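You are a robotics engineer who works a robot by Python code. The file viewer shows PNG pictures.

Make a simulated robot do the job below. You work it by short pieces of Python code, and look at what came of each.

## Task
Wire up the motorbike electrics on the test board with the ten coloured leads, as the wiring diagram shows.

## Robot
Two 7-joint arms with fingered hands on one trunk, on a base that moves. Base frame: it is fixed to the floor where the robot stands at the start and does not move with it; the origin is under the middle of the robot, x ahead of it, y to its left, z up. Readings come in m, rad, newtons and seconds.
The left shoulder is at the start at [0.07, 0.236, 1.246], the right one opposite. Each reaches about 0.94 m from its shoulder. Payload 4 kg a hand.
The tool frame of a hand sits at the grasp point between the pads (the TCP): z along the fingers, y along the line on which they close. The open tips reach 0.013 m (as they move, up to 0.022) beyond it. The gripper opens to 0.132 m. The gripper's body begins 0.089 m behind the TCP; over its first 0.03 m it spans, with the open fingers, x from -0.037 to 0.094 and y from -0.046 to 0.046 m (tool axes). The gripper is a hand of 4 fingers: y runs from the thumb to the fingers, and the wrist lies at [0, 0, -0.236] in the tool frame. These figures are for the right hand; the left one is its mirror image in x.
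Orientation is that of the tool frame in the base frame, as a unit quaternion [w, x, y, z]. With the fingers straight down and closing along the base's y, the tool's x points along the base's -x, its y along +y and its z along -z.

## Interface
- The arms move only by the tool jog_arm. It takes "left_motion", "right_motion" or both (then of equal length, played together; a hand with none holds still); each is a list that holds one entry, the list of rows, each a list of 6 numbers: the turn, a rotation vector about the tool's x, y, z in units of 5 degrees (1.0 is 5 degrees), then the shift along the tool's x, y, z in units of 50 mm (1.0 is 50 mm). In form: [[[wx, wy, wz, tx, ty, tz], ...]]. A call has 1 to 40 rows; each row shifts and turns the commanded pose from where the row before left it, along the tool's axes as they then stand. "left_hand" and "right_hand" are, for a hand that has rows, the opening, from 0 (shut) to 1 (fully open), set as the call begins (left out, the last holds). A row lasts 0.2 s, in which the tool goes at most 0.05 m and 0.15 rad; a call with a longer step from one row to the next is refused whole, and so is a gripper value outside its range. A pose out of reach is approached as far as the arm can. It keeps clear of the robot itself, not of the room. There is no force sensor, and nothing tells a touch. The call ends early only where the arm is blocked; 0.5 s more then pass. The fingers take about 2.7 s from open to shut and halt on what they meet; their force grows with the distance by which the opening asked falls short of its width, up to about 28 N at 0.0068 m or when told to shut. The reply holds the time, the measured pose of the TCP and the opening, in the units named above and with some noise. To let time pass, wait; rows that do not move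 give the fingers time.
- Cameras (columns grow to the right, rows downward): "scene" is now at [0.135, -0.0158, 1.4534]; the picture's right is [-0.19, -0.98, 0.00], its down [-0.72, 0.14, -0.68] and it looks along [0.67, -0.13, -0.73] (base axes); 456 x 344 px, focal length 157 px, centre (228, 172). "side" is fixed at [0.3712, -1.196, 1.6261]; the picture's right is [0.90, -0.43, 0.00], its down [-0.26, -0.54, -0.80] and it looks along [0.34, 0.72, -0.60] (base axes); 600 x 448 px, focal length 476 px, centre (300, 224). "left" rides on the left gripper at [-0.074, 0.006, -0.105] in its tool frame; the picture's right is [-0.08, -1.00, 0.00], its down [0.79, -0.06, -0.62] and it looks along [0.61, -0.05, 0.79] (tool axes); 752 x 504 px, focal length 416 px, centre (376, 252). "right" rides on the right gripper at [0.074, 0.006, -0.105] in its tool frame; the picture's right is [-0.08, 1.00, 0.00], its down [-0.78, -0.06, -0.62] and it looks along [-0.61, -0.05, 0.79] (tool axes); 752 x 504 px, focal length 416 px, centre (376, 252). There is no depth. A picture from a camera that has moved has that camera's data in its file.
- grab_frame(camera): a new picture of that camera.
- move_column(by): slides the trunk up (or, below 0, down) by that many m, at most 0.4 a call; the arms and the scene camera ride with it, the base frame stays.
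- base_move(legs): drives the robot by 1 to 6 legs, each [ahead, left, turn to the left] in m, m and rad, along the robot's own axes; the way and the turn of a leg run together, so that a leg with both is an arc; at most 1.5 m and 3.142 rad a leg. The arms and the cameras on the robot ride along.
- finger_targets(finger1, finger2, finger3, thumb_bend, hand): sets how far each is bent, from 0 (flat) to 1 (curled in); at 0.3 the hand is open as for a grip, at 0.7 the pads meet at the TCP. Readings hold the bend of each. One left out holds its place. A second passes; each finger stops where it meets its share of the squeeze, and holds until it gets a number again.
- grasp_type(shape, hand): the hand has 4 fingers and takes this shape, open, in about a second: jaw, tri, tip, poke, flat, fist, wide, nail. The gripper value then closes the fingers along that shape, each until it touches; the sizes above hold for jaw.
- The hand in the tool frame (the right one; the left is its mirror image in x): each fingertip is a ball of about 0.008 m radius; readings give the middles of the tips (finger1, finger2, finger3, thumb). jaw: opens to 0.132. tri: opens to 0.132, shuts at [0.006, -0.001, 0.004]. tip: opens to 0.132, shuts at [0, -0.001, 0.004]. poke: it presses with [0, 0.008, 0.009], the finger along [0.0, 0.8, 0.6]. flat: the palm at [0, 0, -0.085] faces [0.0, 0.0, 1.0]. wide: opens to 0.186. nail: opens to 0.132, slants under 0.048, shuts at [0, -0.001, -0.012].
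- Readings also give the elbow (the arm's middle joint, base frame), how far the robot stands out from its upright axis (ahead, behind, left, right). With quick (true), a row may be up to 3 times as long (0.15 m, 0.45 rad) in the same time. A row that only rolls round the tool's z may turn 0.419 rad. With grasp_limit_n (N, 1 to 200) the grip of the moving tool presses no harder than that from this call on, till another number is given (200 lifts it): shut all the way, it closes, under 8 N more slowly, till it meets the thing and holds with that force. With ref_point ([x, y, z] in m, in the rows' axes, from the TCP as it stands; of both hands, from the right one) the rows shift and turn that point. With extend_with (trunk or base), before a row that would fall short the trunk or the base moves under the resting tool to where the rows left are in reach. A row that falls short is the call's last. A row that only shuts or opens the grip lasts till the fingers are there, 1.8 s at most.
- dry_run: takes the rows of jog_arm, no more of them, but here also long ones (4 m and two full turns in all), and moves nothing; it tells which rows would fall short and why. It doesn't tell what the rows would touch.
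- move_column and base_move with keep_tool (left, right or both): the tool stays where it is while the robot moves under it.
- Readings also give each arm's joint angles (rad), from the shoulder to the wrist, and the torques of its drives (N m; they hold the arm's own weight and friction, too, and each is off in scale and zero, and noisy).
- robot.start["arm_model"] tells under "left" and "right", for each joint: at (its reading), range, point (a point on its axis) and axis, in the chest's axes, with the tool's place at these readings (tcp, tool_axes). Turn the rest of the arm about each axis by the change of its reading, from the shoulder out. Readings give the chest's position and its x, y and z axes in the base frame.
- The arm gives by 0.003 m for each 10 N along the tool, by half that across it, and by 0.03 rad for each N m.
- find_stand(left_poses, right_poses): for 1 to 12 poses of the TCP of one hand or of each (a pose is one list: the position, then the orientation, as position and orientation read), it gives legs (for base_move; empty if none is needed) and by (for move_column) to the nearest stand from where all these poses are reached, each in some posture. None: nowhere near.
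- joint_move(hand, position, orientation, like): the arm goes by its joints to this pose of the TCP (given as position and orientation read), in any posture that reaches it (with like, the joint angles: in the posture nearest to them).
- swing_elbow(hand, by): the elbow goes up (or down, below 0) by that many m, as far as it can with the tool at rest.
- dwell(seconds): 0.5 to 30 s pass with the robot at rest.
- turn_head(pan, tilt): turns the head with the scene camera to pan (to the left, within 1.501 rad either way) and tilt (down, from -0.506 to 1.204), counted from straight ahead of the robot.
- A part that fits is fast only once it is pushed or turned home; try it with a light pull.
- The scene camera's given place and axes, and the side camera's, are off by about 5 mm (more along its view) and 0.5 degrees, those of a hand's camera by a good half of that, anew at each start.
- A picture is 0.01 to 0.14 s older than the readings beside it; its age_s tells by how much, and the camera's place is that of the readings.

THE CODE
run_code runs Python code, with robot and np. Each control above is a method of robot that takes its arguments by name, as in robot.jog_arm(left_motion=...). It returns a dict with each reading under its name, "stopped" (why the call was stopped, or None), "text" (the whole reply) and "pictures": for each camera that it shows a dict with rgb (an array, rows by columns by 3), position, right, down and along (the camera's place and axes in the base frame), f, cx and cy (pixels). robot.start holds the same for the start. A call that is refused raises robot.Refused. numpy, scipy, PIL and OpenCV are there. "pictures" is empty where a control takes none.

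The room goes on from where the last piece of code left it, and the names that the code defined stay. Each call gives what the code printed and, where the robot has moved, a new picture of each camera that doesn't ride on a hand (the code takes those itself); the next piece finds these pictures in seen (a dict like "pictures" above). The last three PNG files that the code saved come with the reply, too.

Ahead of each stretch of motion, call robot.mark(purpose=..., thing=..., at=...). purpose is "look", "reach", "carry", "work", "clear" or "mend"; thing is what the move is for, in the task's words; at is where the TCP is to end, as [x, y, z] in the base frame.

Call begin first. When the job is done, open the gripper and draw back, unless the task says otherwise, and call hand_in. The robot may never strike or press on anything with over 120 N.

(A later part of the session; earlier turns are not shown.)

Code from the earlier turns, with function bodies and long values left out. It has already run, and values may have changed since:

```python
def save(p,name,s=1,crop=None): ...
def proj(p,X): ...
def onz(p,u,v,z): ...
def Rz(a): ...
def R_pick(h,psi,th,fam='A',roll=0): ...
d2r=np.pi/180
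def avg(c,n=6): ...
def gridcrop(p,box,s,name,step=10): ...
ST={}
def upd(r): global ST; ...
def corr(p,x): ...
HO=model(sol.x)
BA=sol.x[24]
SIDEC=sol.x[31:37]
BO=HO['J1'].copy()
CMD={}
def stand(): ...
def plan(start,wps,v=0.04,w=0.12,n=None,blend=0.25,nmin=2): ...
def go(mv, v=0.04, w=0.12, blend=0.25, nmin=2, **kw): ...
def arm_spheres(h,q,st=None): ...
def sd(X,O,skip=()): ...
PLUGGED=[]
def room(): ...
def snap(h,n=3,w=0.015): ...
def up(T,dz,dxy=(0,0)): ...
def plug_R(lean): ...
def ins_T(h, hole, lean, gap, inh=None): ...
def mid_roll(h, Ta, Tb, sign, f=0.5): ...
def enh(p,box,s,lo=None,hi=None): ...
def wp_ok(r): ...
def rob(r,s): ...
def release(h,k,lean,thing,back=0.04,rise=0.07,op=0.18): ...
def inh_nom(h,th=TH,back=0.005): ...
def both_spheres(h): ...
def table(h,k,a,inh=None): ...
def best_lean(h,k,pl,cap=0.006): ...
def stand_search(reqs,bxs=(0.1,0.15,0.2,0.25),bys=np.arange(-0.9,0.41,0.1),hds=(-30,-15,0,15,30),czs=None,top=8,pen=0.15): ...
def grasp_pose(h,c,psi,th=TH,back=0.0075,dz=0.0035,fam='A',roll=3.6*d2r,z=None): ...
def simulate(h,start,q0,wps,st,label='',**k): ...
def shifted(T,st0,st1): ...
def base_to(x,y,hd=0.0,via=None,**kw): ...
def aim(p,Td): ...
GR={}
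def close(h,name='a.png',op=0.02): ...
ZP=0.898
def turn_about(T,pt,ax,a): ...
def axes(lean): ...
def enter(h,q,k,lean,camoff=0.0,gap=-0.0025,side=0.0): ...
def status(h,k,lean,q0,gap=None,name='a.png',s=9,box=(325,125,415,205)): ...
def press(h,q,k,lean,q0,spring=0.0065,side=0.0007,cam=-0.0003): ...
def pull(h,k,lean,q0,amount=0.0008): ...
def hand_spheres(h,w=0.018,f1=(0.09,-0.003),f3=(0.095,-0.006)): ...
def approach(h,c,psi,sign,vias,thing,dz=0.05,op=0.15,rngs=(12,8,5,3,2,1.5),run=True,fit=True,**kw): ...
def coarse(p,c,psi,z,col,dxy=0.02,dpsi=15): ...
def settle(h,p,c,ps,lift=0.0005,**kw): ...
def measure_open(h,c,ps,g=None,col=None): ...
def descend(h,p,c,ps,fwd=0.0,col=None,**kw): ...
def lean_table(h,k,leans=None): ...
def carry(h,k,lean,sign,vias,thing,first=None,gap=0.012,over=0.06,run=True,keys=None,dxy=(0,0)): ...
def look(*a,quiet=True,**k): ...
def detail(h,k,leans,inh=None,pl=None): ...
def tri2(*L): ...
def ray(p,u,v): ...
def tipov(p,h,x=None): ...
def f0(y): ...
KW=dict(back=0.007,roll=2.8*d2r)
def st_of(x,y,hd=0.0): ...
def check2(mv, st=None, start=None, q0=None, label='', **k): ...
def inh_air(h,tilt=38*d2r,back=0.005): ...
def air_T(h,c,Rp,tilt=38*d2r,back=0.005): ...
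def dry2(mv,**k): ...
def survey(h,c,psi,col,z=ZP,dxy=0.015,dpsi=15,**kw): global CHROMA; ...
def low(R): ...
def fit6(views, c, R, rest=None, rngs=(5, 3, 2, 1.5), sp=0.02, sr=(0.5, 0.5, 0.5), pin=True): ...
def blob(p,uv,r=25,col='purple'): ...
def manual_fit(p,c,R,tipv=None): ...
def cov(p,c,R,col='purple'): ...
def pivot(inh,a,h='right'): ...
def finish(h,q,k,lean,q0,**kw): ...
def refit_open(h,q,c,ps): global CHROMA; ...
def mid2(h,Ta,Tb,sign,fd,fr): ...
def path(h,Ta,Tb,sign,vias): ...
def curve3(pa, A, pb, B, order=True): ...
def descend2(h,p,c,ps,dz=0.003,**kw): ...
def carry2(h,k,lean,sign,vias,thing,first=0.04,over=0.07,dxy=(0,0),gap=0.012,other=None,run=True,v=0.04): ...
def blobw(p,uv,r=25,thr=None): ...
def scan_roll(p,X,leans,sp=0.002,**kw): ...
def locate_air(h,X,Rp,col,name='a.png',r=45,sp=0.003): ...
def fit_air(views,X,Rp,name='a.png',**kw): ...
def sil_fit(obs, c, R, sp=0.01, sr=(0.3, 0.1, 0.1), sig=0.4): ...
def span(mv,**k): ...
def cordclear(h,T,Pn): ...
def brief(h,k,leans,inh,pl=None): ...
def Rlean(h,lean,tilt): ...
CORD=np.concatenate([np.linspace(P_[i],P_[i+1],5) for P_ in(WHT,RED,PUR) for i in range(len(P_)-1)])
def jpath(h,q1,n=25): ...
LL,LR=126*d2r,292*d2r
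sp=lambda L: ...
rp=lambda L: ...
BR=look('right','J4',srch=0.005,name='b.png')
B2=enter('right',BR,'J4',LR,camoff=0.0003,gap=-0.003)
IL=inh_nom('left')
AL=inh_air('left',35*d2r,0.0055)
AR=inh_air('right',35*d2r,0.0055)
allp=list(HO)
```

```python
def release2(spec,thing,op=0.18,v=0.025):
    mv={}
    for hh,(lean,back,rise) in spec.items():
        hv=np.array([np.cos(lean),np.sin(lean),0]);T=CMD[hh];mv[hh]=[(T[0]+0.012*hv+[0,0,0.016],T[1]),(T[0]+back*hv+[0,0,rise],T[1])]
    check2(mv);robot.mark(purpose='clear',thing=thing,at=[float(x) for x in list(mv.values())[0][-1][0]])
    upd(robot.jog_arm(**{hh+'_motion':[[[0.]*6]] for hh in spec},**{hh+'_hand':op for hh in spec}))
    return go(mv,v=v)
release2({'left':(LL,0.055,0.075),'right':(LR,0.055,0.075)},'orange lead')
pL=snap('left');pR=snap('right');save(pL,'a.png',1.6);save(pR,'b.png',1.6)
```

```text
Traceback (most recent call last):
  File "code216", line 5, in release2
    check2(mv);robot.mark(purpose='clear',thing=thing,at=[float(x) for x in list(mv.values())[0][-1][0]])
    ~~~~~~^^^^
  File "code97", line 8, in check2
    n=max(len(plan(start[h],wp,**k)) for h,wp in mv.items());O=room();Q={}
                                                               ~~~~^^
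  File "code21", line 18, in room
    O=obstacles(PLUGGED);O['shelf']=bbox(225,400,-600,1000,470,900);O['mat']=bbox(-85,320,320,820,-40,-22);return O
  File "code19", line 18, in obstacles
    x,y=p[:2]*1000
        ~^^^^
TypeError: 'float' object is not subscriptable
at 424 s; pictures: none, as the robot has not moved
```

```python
BL={k:Rz(-BA)@(v-BO) for k,v in HO.items()};print({k:np.round(v*1000,1).tolist() for k,v in list(BL.items())[:3]})
import types,dis
used={}
def names(co):
    s={i.argval for i in dis.get_instructions(co) if i.opname=='LOAD_GLOBAL'}
    for k in co.co_consts:
        if isinstance(k,types.CodeType):s|=names(k)
    return s
for n_,f_ in list(globals().items()):
    if isinstance(f_,types.FunctionType) and f_.__globals__ is globals():
        for g_ in names(f_.__code__):
            if g_ in globals() and not callable(globals()[g_]) and not isinstance(globals()[g_],types.ModuleType):used.setdefault(g_,[]).append(n_)
print({k:v[:3] for k,v in used.items()})
print(room().keys())
```

```text
{'LIND': [95.0, 128.0, 0.0], 'TAIL': [95.0, 48.0, 0.0], 'HEAD': [95.0, -42.0, 0.0]}
{'P': ['S2'], 'MOD': ['fk', 'ik', 'margin'], 'robot': ['grab', 'dry', 'go'], 'UP': ['R_pick', 'R_ins', 'plug_R'], 'SEEDS': ['best_ik', 'stands_eval'], 'd2r': ['obstacles', 'ins_pose', 'rows_of'], 'BA': ['obstacles', 'bench_gap', 'setboard'], 'BO': ['obstacles', 'setboard', 'bbox'], 'BL': ['obstacles', 'setboard', 'gres'], 'HO': ['ins_pose', 'pnp', 'correct'], 'ST': ['show', 'sync', 'stand'], 'KJ': ['model'], 'KS': ['model'], 'CMD': ['sync', 'dry', 'go'], 'PLUGGED': ['room', 'release', 'lean_table'], 'CT0': ['tipcal', 'fuse', 'cam_at'], 'CHROMA': ['plug_edges', 'refit_open'], 'DIM': ['plug_edges', 'gres', 'fit_hand'], 'vk': ['gres'], 'PS_': ['gres'], 'ED': ['gres'], 'TD': ['gres'],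 'HOBS': ['gres'], 'VW': ['gres'], 'MC': ['cam_at', 'tipov'], 'ZP': ['grasp_pose', 'set_inhand', 'approach'], 'PC': ['grasp_pose', 'in_hand', 'inh_nom'], 'INH': ['ins_T', 'in_hand', 'correct'], 'XH': ['in_hand', 'measure_open', 'refit_open'], 'INH0': ['in_hand', 'set_inhand', 'measure_open'], 'KEYS': ['table', 'best_lean', 'lean_table'], 'OA': ['table', 'detail'], 'LEANS': ['best_lean', 'lean_table'], 'TAB': ['best_lean'], 'GR': ['close', 'measure_open', 'refit_open'], 'LASTOFF': ['_look'], 'n': ['tipov'], 'TJ': ['f0'], 'COL': ['survey', 'blob'], 'KW': ['survey'], 'K8': ['cov'], 'CORD': ['jpath']}
dict_keys(['board', 'table', 'wall', 'battery', 'term', 'jbox', 'stud', 'lind', 'rind', 'tail', 'head', 'horn', 'reg', 'coil', 'key', 'diagram', 'sLIND', 'pLIND', 'rLIND', 'sTAIL', 'pTAIL', 'rTAIL', 'sHEAD', 'pHEAD', 'rHEAD', 'sHORN', 'pHORN', 'rHORN', 'sREG', 'sRIND', 'sEARTH', 'pEARTH', 'rEARTH', 'sBATT', 'pBATT', 'rBATT', 'sCOIL', 'sKEY', 'pJ1', 'rJ1', 'pJ2', 'rJ2', 'pJ3', 'rJ3', 'pJ4', 'rJ4', 'pJ7', 'rJ7', 'pJ9', 'rJ9', 'shelf', 'mat'])
at 424 s; pictures: none, as the robot has not moved
```

```python
release2({'left':(LL,0.055,0.075),'right':(LR,0.055,0.075)},'orange lead')
pL=snap('left');pR=snap('right');save(pL,'a.png',1.6);save(pR,'b.png',1.6)
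```

```text
left 4 rows err 0.0000 margin 0.65 room -0.001 battery @1 end 0.021 term q [ 1.21  1.36 -1.57  1.86 -0.61  0.13 -0.44]
 right 4 rows err 0.0000 margin 0.48 room 0.026 rJ4 @1 end 0.070 rJ4 q [ 1.6   0.3  -2.01  1.14 -0.99  0.79 -1.12]
   arm-arm 0.183 @0 end 0.269
left 6 rows; err mm [ 0.3 -2.5 -1.2] deg [0.07 0.13 0.16] q [1.22, 1.368, -1.573, 1.874, -0.618, 0.126, -0.438]
right 6 rows; err mm [ 1.3 -0.2  1.1] deg [-0.16 -0.06  0.1 ] q [1.583, 0.312, -1.948, 1.134, -1.058, 0.749, -1.159]
at 428 s; pictures: scene, side, a.png, b.png
```

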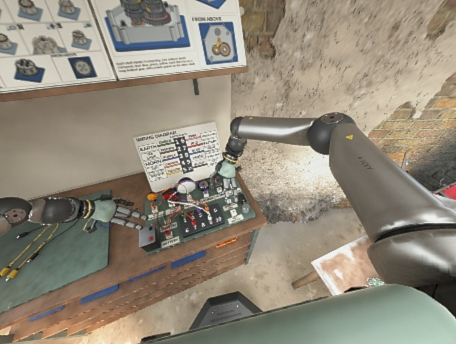

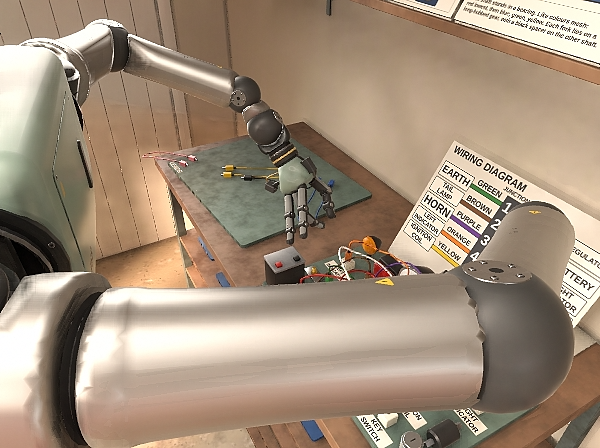

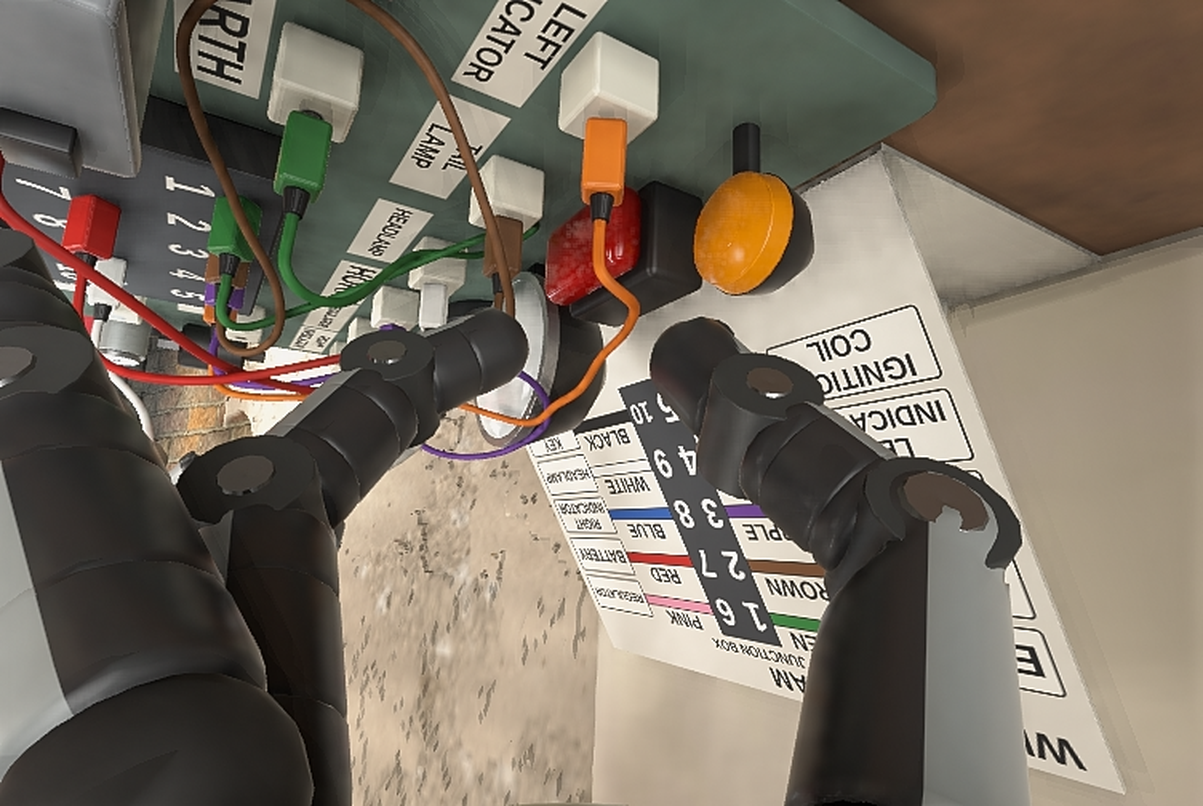

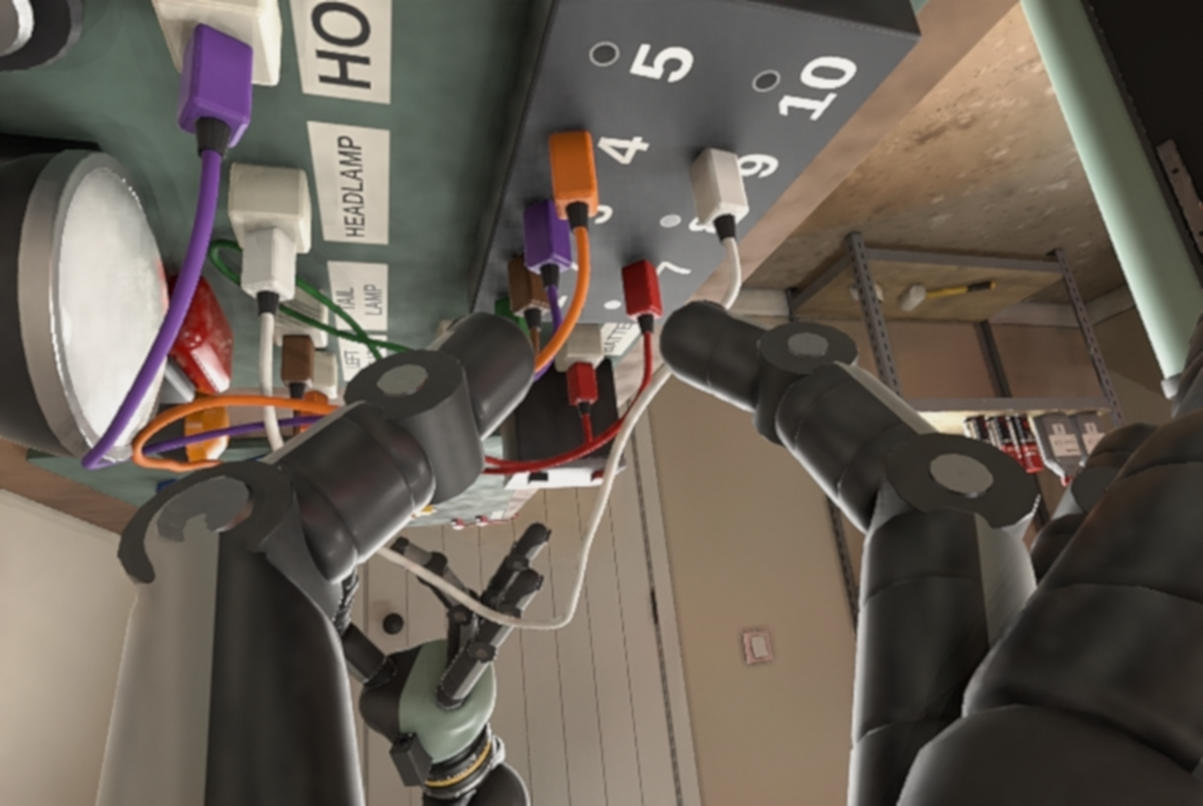

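```python
cP=np.array([0.629,0.148,ZP]);psP=-55*d2r
gP=grasp_pose('left',cP,psP,**KW)
HL=(np.array([0.68,0.0,1.41]),R_pick('left',-50*d2r,85*d2r)@Rz(100*d2r))
CR=air_T('right',[0.66,0.03,1.03],plug_R(240*d2r),35*d2r,0.0055)
stand_search([('left',gP),('left',HL),('right',CR)],bxs=(0.05,0.1,0.15,0.2),bys=np.arange(-0.4,0.21,0.05),hds=(-20,-10,0,10,20),top=10,pen=0.3)
print(ST['left_joint angles'],ST['right_joint angles'])
```

```text
[ 0.09 -0.15 10.    1.38] [0.79 0.51 0.47] [ 0.6  1.  -1.   1.5 -0.6  0.2  2.2] [ 0.9  0.8 -0.5  2.  -0.8 -0.   1.2]
[ 0.09 -0.1  10.    1.38] [0.76 0.5  0.47] [ 0.6  0.9 -1.   1.5 -0.6  0.1  2.2] [ 1.   0.7 -0.5  2.  -0.8 -0.1  1.3]
[ 0.04 -0.1  10.    1.38] [0.75 0.67 0.47] [ 0.7  0.8 -1.   1.3 -0.7  0.1  2.2] [ 1.2  0.7 -0.8  1.8 -0.7 -0.   1.2]
[  0.03   0.1  -10.     1.38] [0.79 0.51 0.5 ] [ 0.2  0.7 -0.5  1.7 -0.7 -0.4  2.2] [ 0.9  0.5 -0.4  2.  -0.9 -0.6  1.2]
[ 0.04 -0.05  0.    1.38] [0.69 0.53 0.45] [ 0.3  0.8 -0.6  1.5 -0.8 -0.1  2.2] [ 0.9  0.7 -0.4  2.  -0.9 -0.2  1.2]
[ 0.09 -0.05 10.    1.38] [0.74 0.5  0.47] [ 0.6  0.8 -1.   1.6 -0.6 -0.   2.3] [ 1.   0.5 -0.6  2.  -0.8 -0.3  1.3]
[ 0.04 -0.1   0.    1.38] [0.7  0.53 0.43] [ 0.5  1.  -1.   1.5 -0.5  0.2  2.3] [ 0.9  0.8 -0.4  2.  -0.9 -0.1  1.2]
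[ 0.03 -0.    0.    1.38] [0.7  0.56 0.46] [ 0.4  0.7 -0.6  1.6 -0.8 -0.2  2.2] [ 1.   0.5 -0.5  2.  -0.9 -0.4  1.2]
[ 0.04 -0.15  0.    1.38] [0.72 0.55 0.41] [ 0.6  1.1 -1.   1.5 -0.5  0.3  2.3] [ 0.8  0.9 -0.3  2.  -0.8  0.   1.2]
[ 0.2  -0.25 20.    1.38] [0.85 0.42 0.41] [ 0.8  1.  -1.4  1.5 -0.6  0.4  2.2] [ 0.9  0.9 -0.4  2.1 -0.8  0.3  1.3]
[1.22, 1.368, -1.573, 1.874, -0.618, 0.126, -0.438] [1.583, 0.312, -1.948, 1.134, -1.058, 0.749, -1.159]
at 428 s; pictures: none, as the robot has not moved
```

```python
def ride_check(Q,st0,st1,N=11):
    O=room();best={}
    for t in np.linspace(0,1,N):
        st=tuple(np.array(st0)*(1-t)+np.array(st1)*t)
        for hh in Q:
            S=arm_spheres(hh,Q[hh],st);a=sd(S,O);b=(np.linalg.norm(S[:,None,:3]-CORD[None],axis=2)-S[:,3:4]).min()
            o=best.setdefault(hh,[(9,''),9]);o[0]=min(o[0],a);o[1]=min(o[1],round(b,3))
    print('  ride',best)
def cord_check(mv,**k):
    k.setdefault('w',0.14);n_=max(len(plan(CMD[hh],wp,**k)) for hh,wp in mv.items())
    for hh in mv:
        S=hand_spheres(hh);d=[(np.linalg.norm((S[:,:3]@R.T+p)[:,None]-CORD[None],axis=2)-S[:,3:4]).min() for p,R in plan(CMD[hh],mv[hh],n=n_,**k)]
        print('  cords',hh,np.round(np.array(d)*1000).astype(int).tolist())
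B_=(0.09,-0.15,10*d2r);st1=st_of(*B_);st0=stand()
PL1=up(gP,0.11);PR1=air_T('right',[0.56,-0.14,1.13],plug_R(235*d2r),35*d2r,0.0055)
PL0=shifted(PL1,st1,st0);PR0=shifted(PR1,st1,st0);print(PL0[0],PR0[0])
Ta=CMD['left'];Tb=CMD['right']
mv={'left':path('left',Ta,PL0,+1,[((0.76,-0.42,1.12),0.15,0.12),((0.72,-0.41,1.13),0.6,0.7)])+[PL0],'right':[(np.array([0.74,-0.83,1.10]),mid_roll('right',Tb,PR0,0,0.3)),PR0]}
Q=check2(mv);cord_check(mv);dry2(mv);ride_check(Q,st0,st1)
```

```text
[ 0.8072 -0.5559  1.0142] [ 0.6585 -0.8229  1.1392]
 left 26 rows err 0.0966 margin 0.02 room 0.034 lind @24 end 0.032 lind q [ 1.93  0.81 -2.55  1.76 -0.1   0.22 -2.98]
 right 26 rows err 0.0000 margin 0.11 room 0.083 rJ4 @1 end 0.187 rJ9 q [ 1.82  0.86 -1.79  2.41 -0.97 -0.32  0.7 ]
   arm-arm 0.216 @25 end 0.216
  cords left [81, 106, 140, 157, 165, 172, 178, 180, 179, 179, 179, 179, 179, 180, 181, 179, 176, 168, 156, 138, 118, 102, 90, 71, 54, 47]
  cords right [70, 78, 84, 90, 98, 107, 115, 120, 123, 125, 126, 127, 128, 129, 130, 131, 133, 134, 136, 138, 140, 142, 145, 147, 149, 150]
26 rows: left hand would fall short: row 25, 26 (row 25: joint 2, 7 at its end (1 is at the shoulder); short by 0.009 m and 0.052 rad; another posture of the arm reaches the last pose; with extend_with the robot looks for a place from which the rows are in reach)
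  ride {'left': [(np.float64(0.0317), 'lind'), np.float64(0.016)], 'right': [(np.float64(0.1506), 'term'), np.float64(0.099)]}
at 428 s; pictures: scene, side
```

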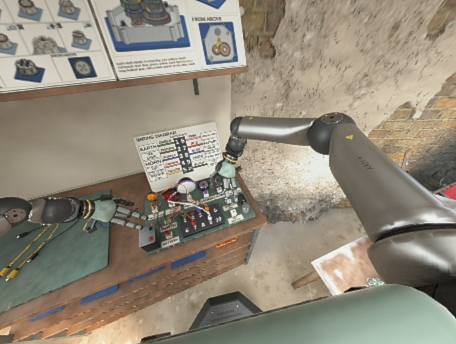

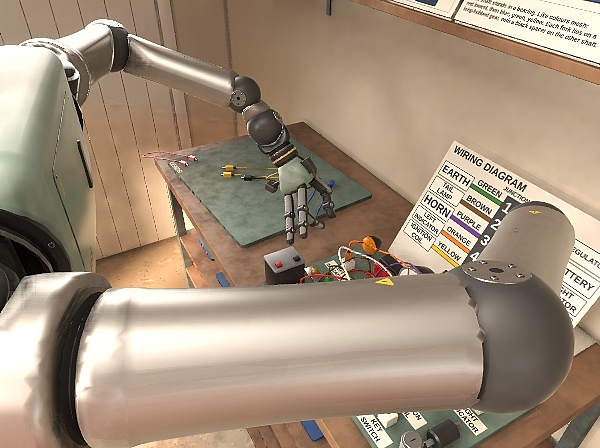

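```python
PL1=up(gP,0.21,(-0.03,0.04));PR1=air_T('right',[0.60,-0.17,1.14],plug_R(240*d2r),35*d2r,0.0055)
PL0=shifted(PL1,st1,st0);PR0=shifted(PR1,st1,st0);print(PL0[0],PR0[0])
mv={'left':path('left',Ta,PL0,-1,[((0.77,-0.44,1.10),0.2,0.15)])+[PL0],'right':[(np.array([0.74,-0.83,1.10]),mid_roll('right',Tb,PR0,0,0.3)),PR0]}
Q=check2(mv);cord_check(mv);dry2(mv);ride_check(Q,st0,st1)
check2({'left':[up(gP,0.11),gP]},st1,{'left':PL1},Q)
```

```text
[ 0.7901 -0.509   1.1142] [ 0.6882 -0.8634  1.1492]
 left 23 rows err 0.0000 margin 0.39 room 0.059 term @1 end 0.122 diagram q [ 1.19  1.34 -1.32  1.89 -0.73  0.34  2.61]
 right 23 rows err 0.0000 margin 0.22 room 0.085 rJ4 @1 end 0.202 rJ9 q [ 1.81  0.99 -1.76  2.29 -0.94 -0.15  0.4 ]
   arm-arm 0.271 @0 end 0.285
  cords left [78, 94, 99, 99, 98, 97, 99, 95, 92, 91, 93, 96, 101, 107, 113, 112, 110, 107, 102, 96, 90, 86, 84]
  cords right [70, 79, 86, 94, 103, 113, 121, 126, 130, 134, 137, 140, 143, 147, 150, 153, 157, 160, 163, 164, 165, 166, 167]
23 rows: every row is in reach
  ride {'left': [(np.float64(0.1225), 'diagram'), np.float64(0.084)], 'right': [(np.float64(0.1598), 'term'), np.float64(0.087)]}
 left 8 rows err 0.0000 margin 0.40 room 0.012 mat @6 end -0.002 mat q [ 0.86  1.01 -1.41  1.51 -0.44  0.27  2.35]
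   arm-arm 0.276 @3 end 0.300
at 428 s; pictures: scene, side
```

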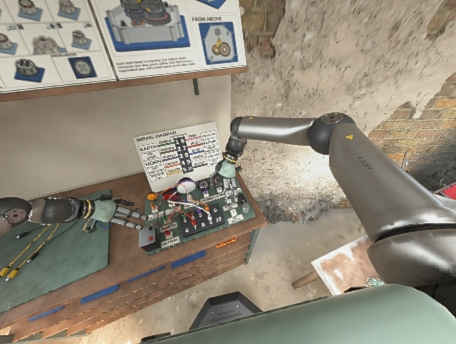

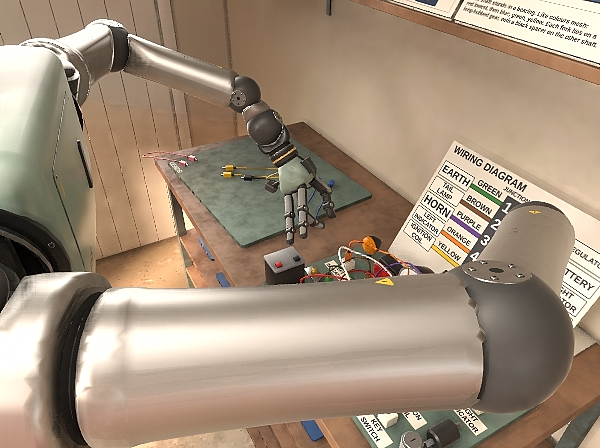

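```python
robot.mark(purpose='reach',thing='pink lead',at=[float(x) for x in gP[0]])
r=go(mv,v=0.035,w=0.145,left_hand=0.15)
if not r['stopped']:
    r=base_to(*B_)
    if not r['stopped']:
        go({'left':[up(gP,0.10)]},v=0.03)
        A1,c,ps=survey('left',cP,psP,'pink')
S_=corr(avg('side',10),SIDEC);gridcrop(S_,(260,220,480,440),5,'b.png',10);SB=S_
```

```text
left 22 rows; err mm [ 0.7 -3.3 -0.9] deg [-0.05  0.02 -0.2 ] q [1.185, 1.34, -1.302, 1.897, -0.733, 0.332, 2.609]
right 22 rows; err mm [ 0.5 -0.7 -2.5] deg [-0.2   0.12  0.2 ] q [1.63, 1.002, -1.538, 2.29, -1.052, -0.168, 0.386]
base [0.0881, -0.1423, 0.168] t 437.3
left 6 rows; err mm [-0.  -0.8 -2.2] deg [ 0.09 -0.09 -0.16] q [1.005, 1.136, -1.365, 1.749, -0.562, 0.204, 2.499]
  plug [0.6344 0.1548 0.898 ] -58.8 rms 0.46 score 38.7 [153.  85.  91.]
  idle tip at [0.704  0.2364 0.8986]
at 440 s; pictures: scene, side, a.png, b.png
```

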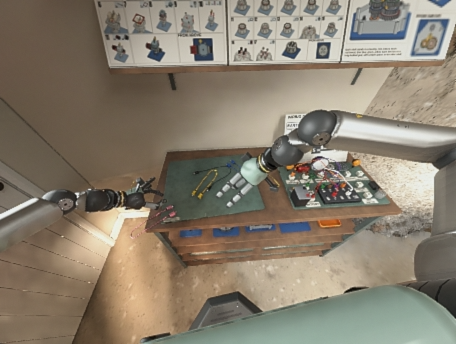

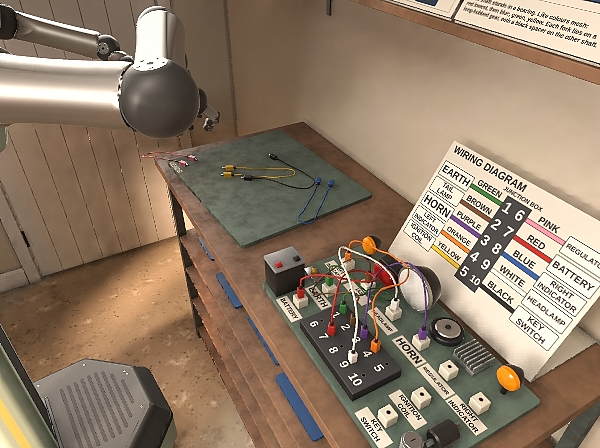

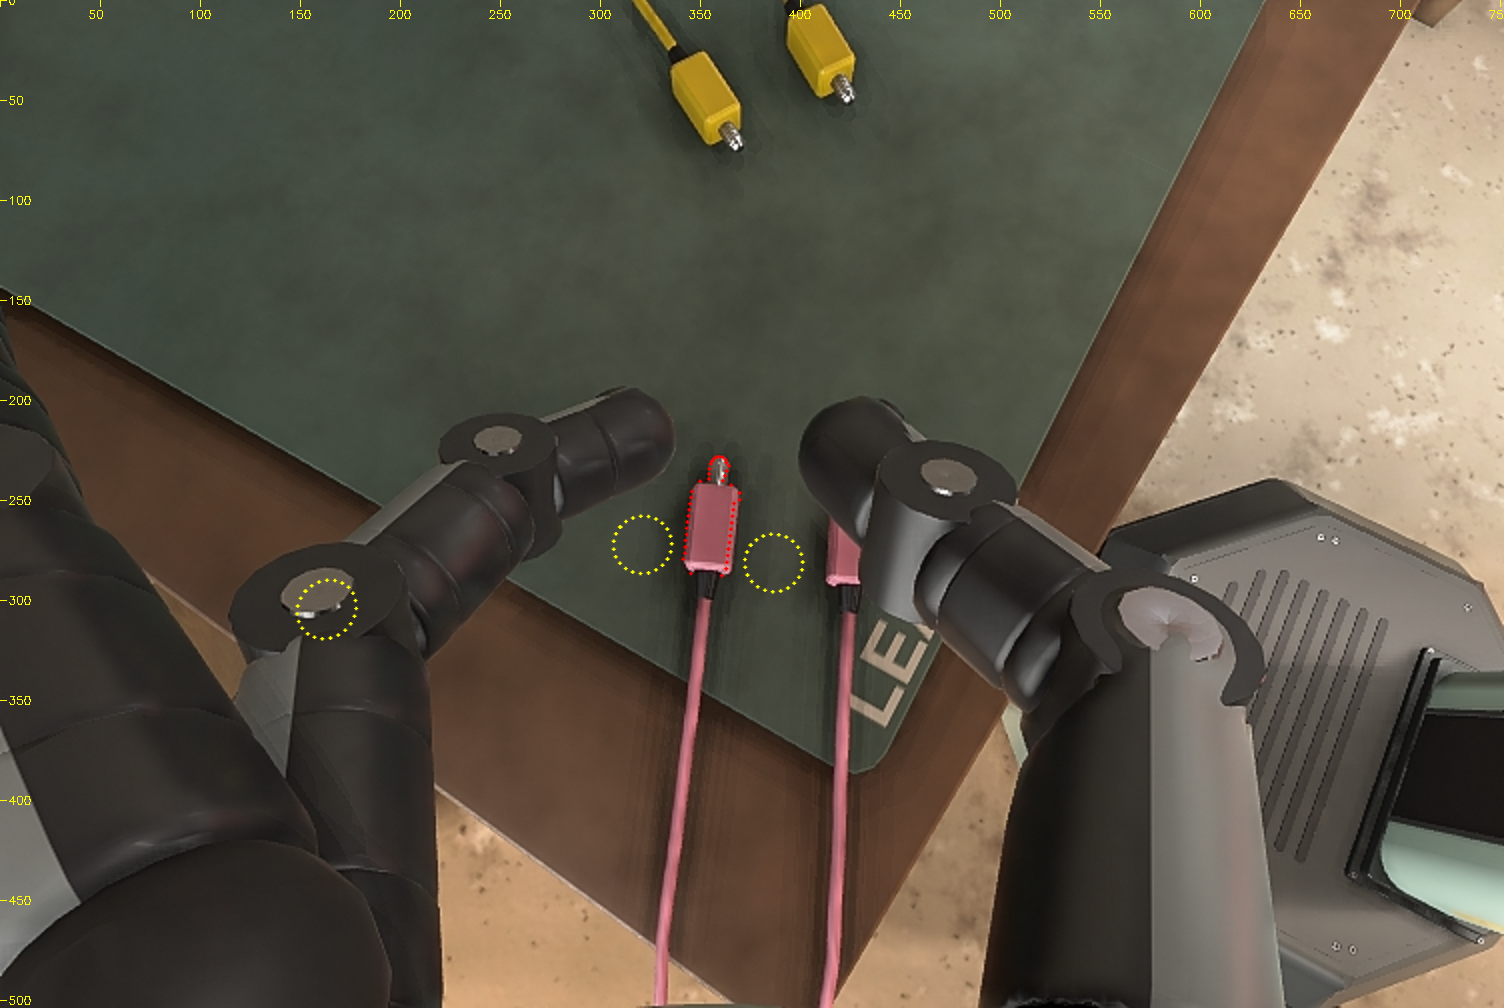

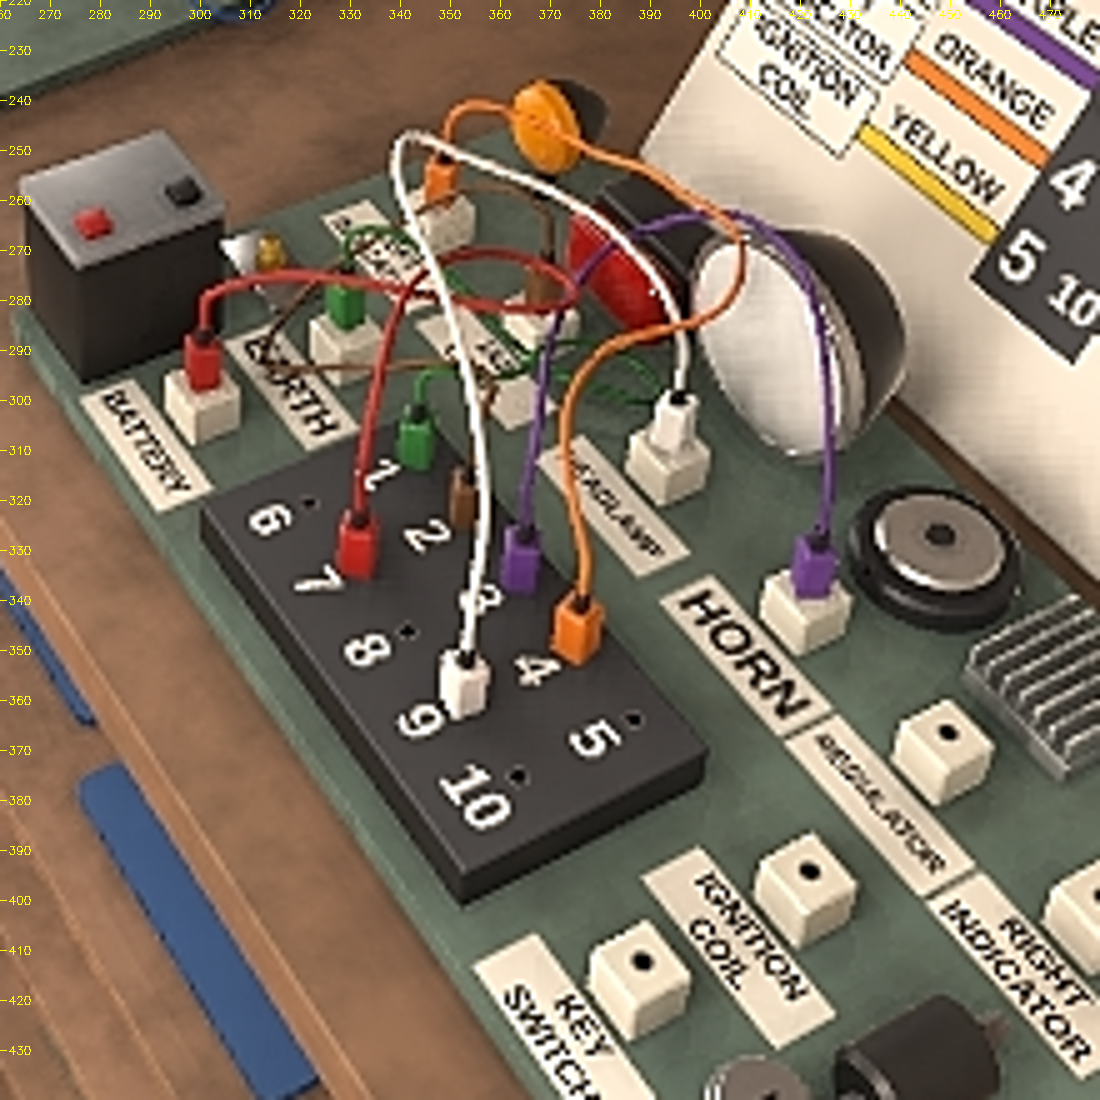

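```python
ps=-57.5*d2r
q,d,rms=descend2('left',A1,c,ps,dz=0.0033,**KW);print(rms)
```

```text
left 8 rows; err mm [-0.3  0.2 -0.9] deg [-0.07  0.26  0.11] q [0.906, 0.993, -1.438, 1.477, -0.461, 0.312, 2.339]
  at [-0.3  0.9  1.3] tau [14.93, 7.77, 7.85, 2.99, 1.36, 0.54, -0.19]
  open fit [0.6336 0.1553 0.898 ] -58.2 0.39 size z 0.9001
  pinch in plug frame mm [-6.9  0.6  4. ]
0.39311024999786626
at 441 s; pictures: scene, side, b.png
```

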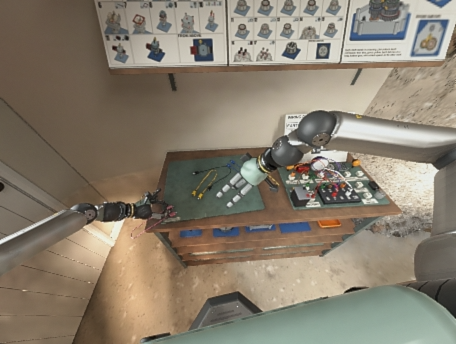

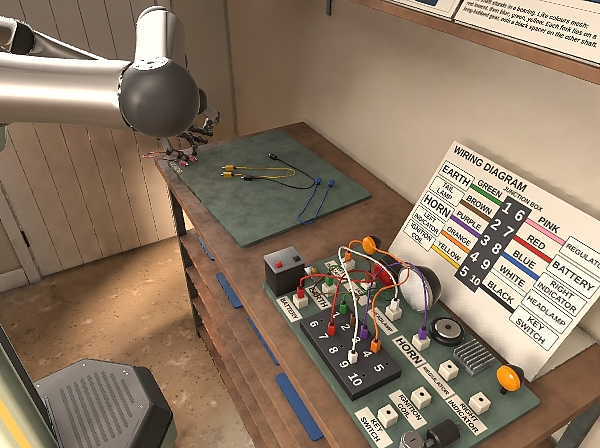

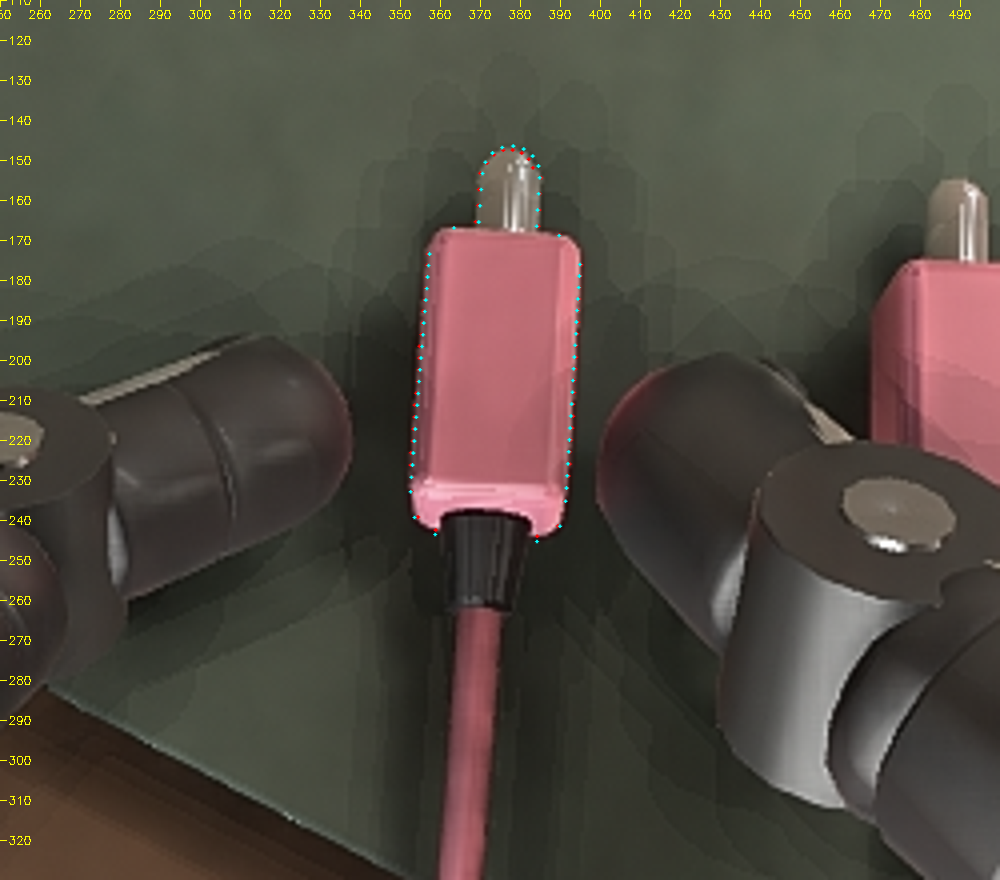

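```python
q=close('left');Ta=CMD['left']
HL=(np.array([0.68,0.02,1.41]),R_pick('left',-45*d2r,85*d2r)@Rz(100*d2r))
wl=[up(Ta,0.05)]+path('left',Ta,HL,+1,[((0.63,0.14,1.12),0.3,0.3),((0.65,0.09,1.30),0.7,0.7)])+[HL]
TR=air_T('right',[0.58,-0.13,1.03],plug_R(245*d2r),35*d2r,0.0055)
mv={'left':wl,'right':[TR]};check2(mv);dry2(mv)
```

```text
closed: open 0.0101 [-0.3  0.9 -0.  -4.5 -0.  -1.6] rms 0.27 bias 0.37
 left 16 rows err 0.0000 margin 0.41 room 0.046 mat @1 end 0.226 shelf q [ 1.36  1.07 -1.12  2.08 -0.38 -0.03  1.44]
 right 16 rows err 0.0000 margin 0.25 room 0.138 mat @14 end 0.135 mat q [ 1.45  0.9  -1.74  2.18 -0.78 -0.35  0.13]
   arm-arm 0.223 @6 end 0.271
16 rows: every row is in reach
at 443 s; pictures: scene, side, a.png
```

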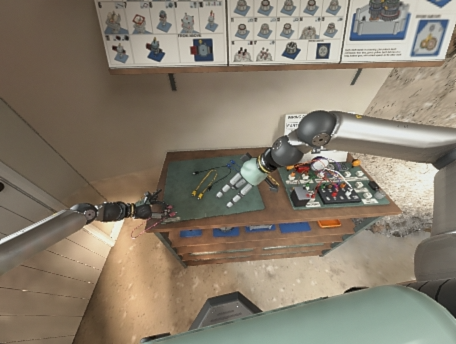

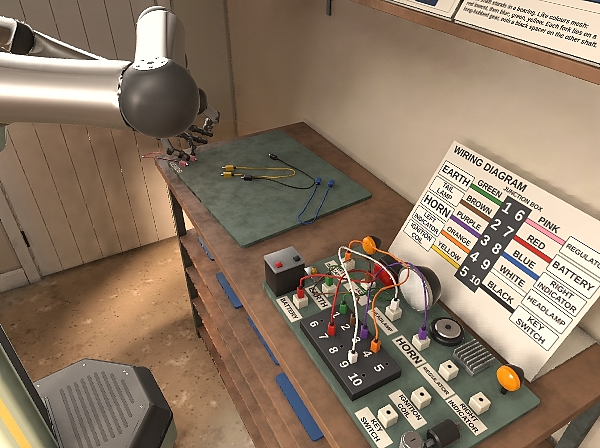

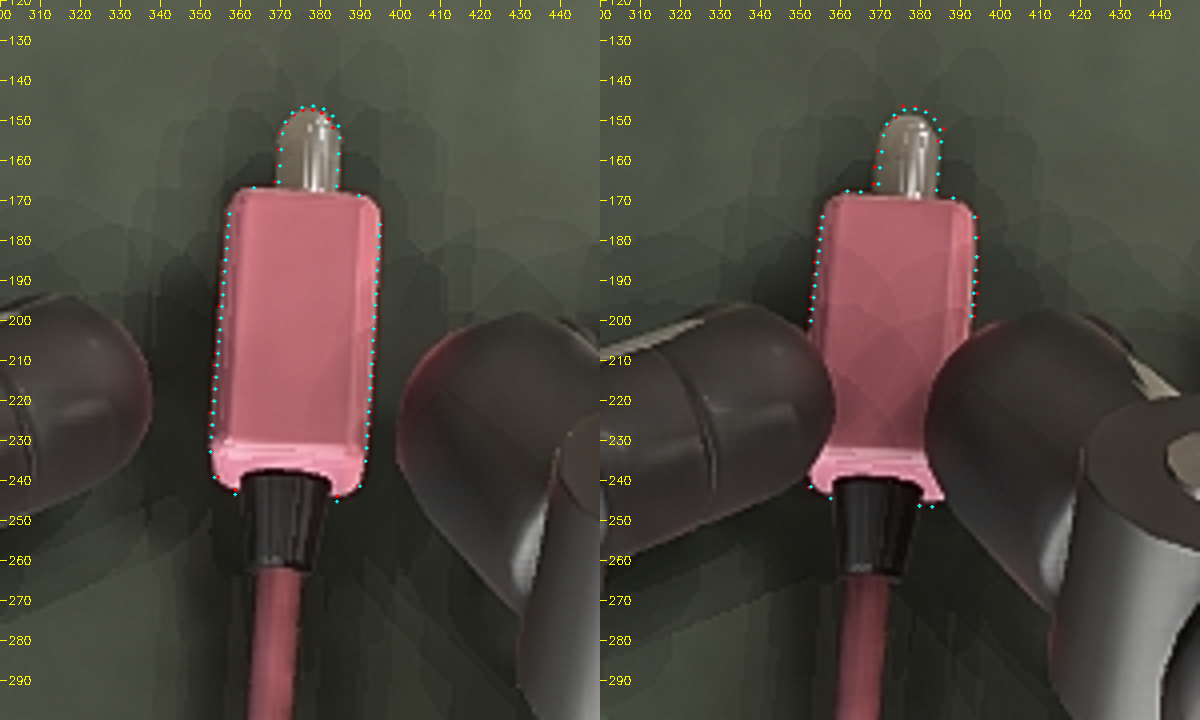

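```python
robot.mark(purpose='carry',thing='pink lead',at=[float(x) for x in HL[0]])
r=go(mv,v=0.035,w=0.13)
S_=corr(avg('side'),SIDEC);pL=snap('left');pR=snap('right')
gridcrop(S_,(80,0,360,220),4,'a.png',20)
save(np.hstack([pL['rgb'],pR['rgb']]),'b.png');print(ST['time_s'],ST['left_opening'])
```

```text
left 18 rows; err mm [-0.6 -2.6  0.8] deg [-0.21  0.11  0.04] q [1.419, 1.072, -1.147, 2.096, -0.375, -0.031, 1.48]
right 18 rows; err mm [ 1.5 -1.5 -0.1] deg [ 0.31  0.17 -0.2 ] q [1.422, 0.927, -1.667, 2.217, -0.829, -0.351, 0.15]
447.2 0.0016
at 447 s; pictures: scene, side, a.png, b.png
```

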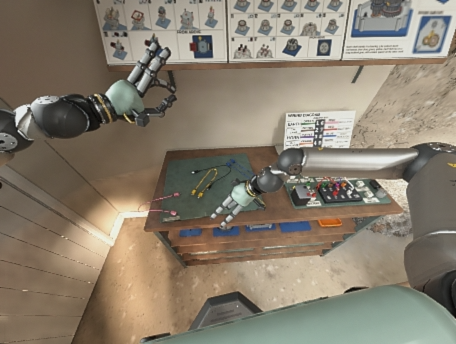

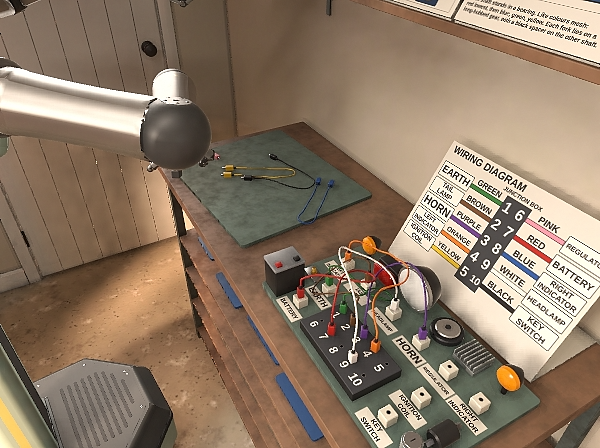

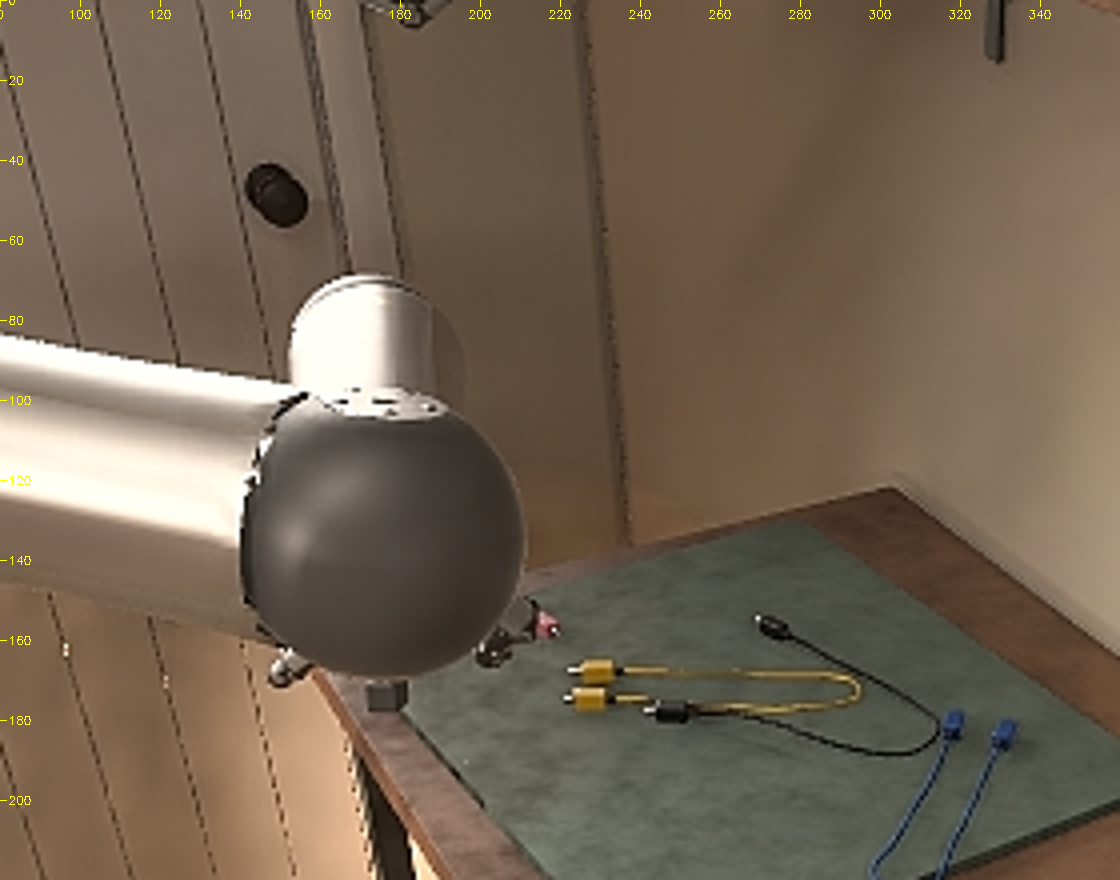

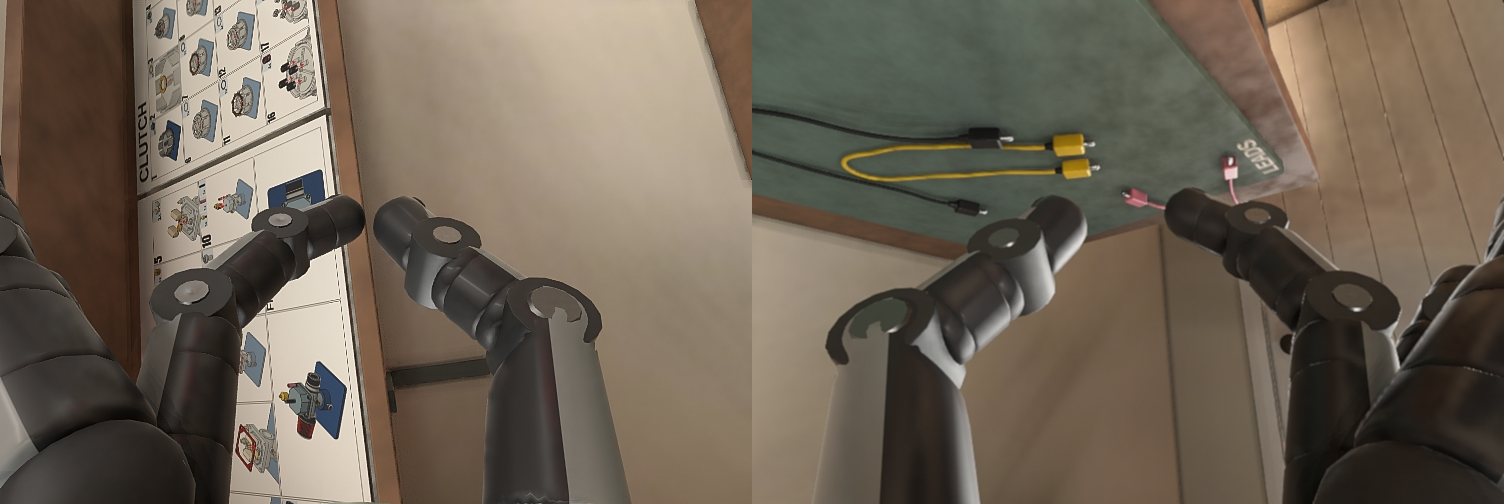

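```python
SC=avg('scene',10);gridcrop(SC,(130,170,230,240),11,'a.png',10)
gridcrop(pR,(330,120,560,260),5,'b.png',10)
print(onz(pR,383,198,ZP),onz(pR,478,167,ZP),onz(S_,217,156,ZP));print(ST['left_fingertips'],ST['left_bend'])
print(GR['left'][0]['tips'],q['tips'])
```

```text
[0.7066 0.1313 0.898 ] [0.6004 0.1205 0.898 ] [0.7057 0.1402 0.898 ]
[[-0.0225, 0.1021, -0.0119], [0.0001, 0.0084, 0.0049], [0.023, 0.1029, -0.0119], [0.0009, -0.0107, 0.0038]] [0.01, 0.69, 0.0, 0.69]
[[-0.0234  0.1024 -0.0118]
 [ 0.0006  0.0181  0.0049]
 [ 0.0232  0.1034 -0.0116]
 [-0.0001 -0.0204  0.0037]] [[-0.0225  0.0992 -0.0085]
 [-0.0004  0.0116  0.0039]
 [ 0.0235  0.0997 -0.0087]
 [-0.0005 -0.0128  0.0031]]
at 447 s; pictures: a.png, b.png
```

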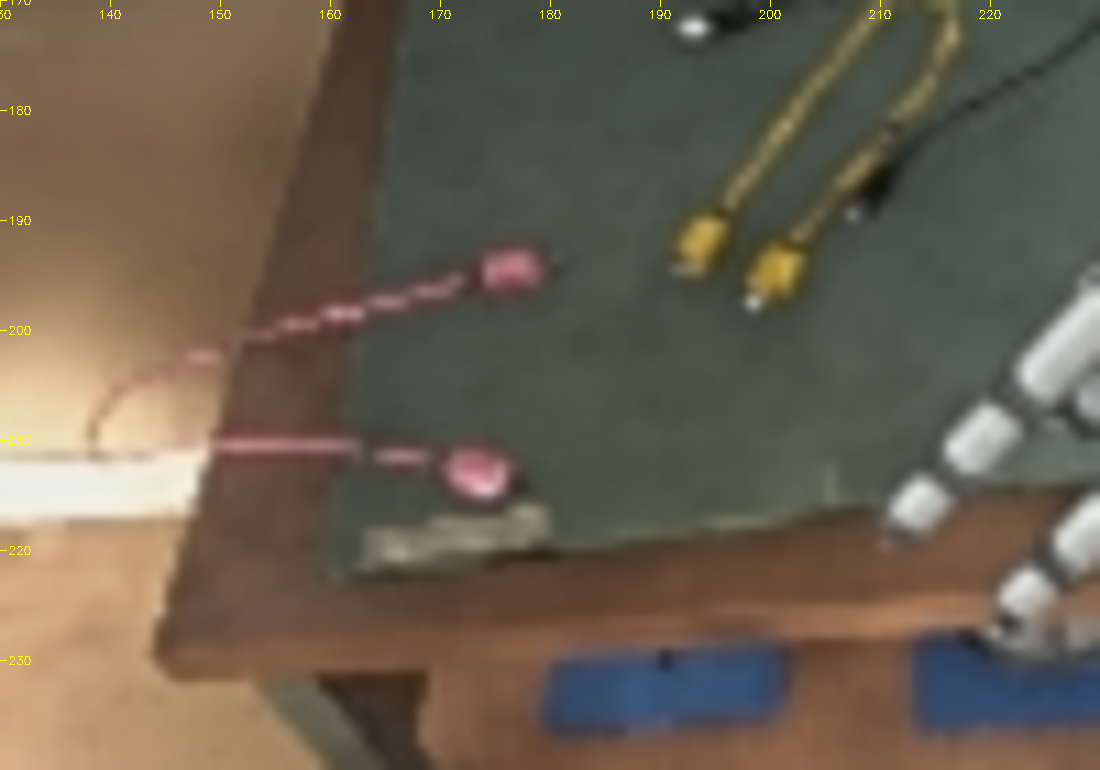

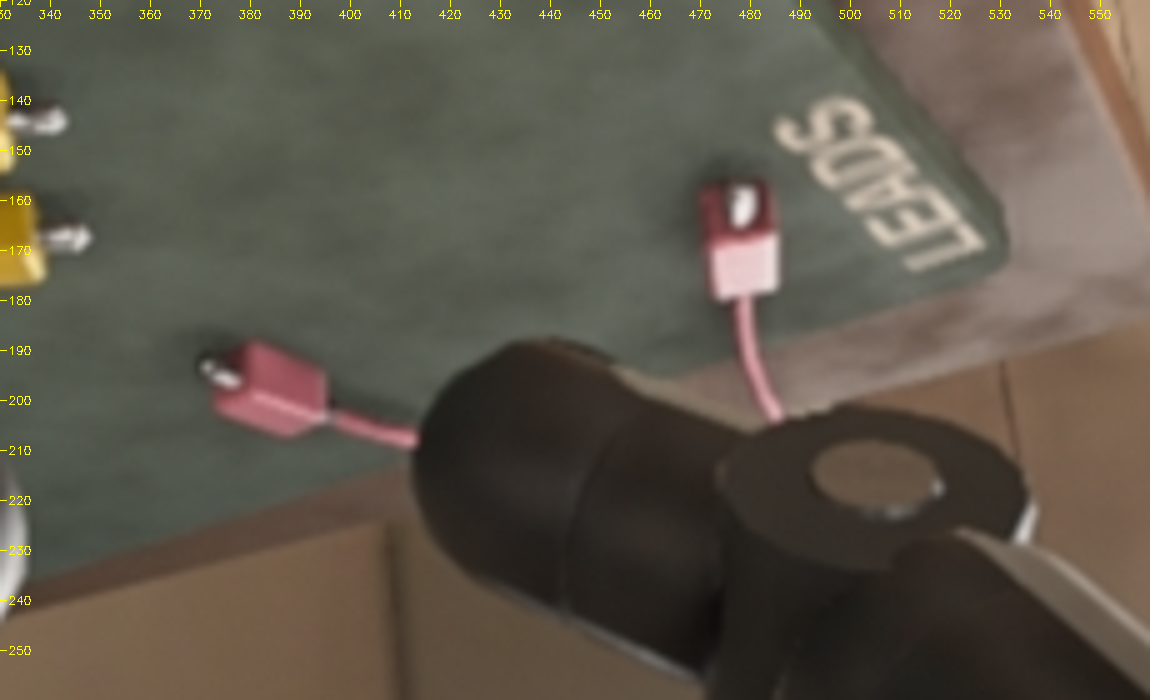

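```python
cP=np.array([0.706,0.133,ZP]);psP=-68*d2r;gP=grasp_pose('left',cP,psP,**KW);Ta=CMD['left'];Tp=up(gP,0.09)
mv={'left':path('left',Ta,Tp,-1,[((0.68,0.10,1.2),0.6,0.6)])+[Tp]};check2(mv)
if dry2(mv):
    robot.mark(purpose='mend',thing='pink lead that slipped from the pinch',at=[float(x) for x in gP[0]])
    go(mv,v=0.04,w=0.14,left_hand=0.15)
    A1,c,ps=survey('left',cP,psP,'pink');uv=proj(A1,c);save(enh(A1,(int(uv[0]-45),int(uv[1]-55),int(uv[0]+45),int(uv[1]+55)),8),'b.png')
```

```text
left 14 rows err 0.0000 margin 0.43 room 0.102 mat @12 end 0.083 mat q [ 1.18  0.81 -1.43  1.24 -0.8   0.5   2.24]
   arm-arm 0.241 @9 end 0.261
14 rows: every row is in reach
left 14 rows; err mm [-0.4 -1.  -1.8] deg [-0.06  0.03  0.15] q [1.161, 0.815, -1.393, 1.25, -0.817, 0.476, 2.22]
  plug [0.7058 0.134  0.898 ] -73.7 rms 0.25 score 35.4 [178. 104. 112.]
  idle tip at [0.794  0.1948 0.8986]
at 451 s; pictures: scene, side, a.png, b.png
```

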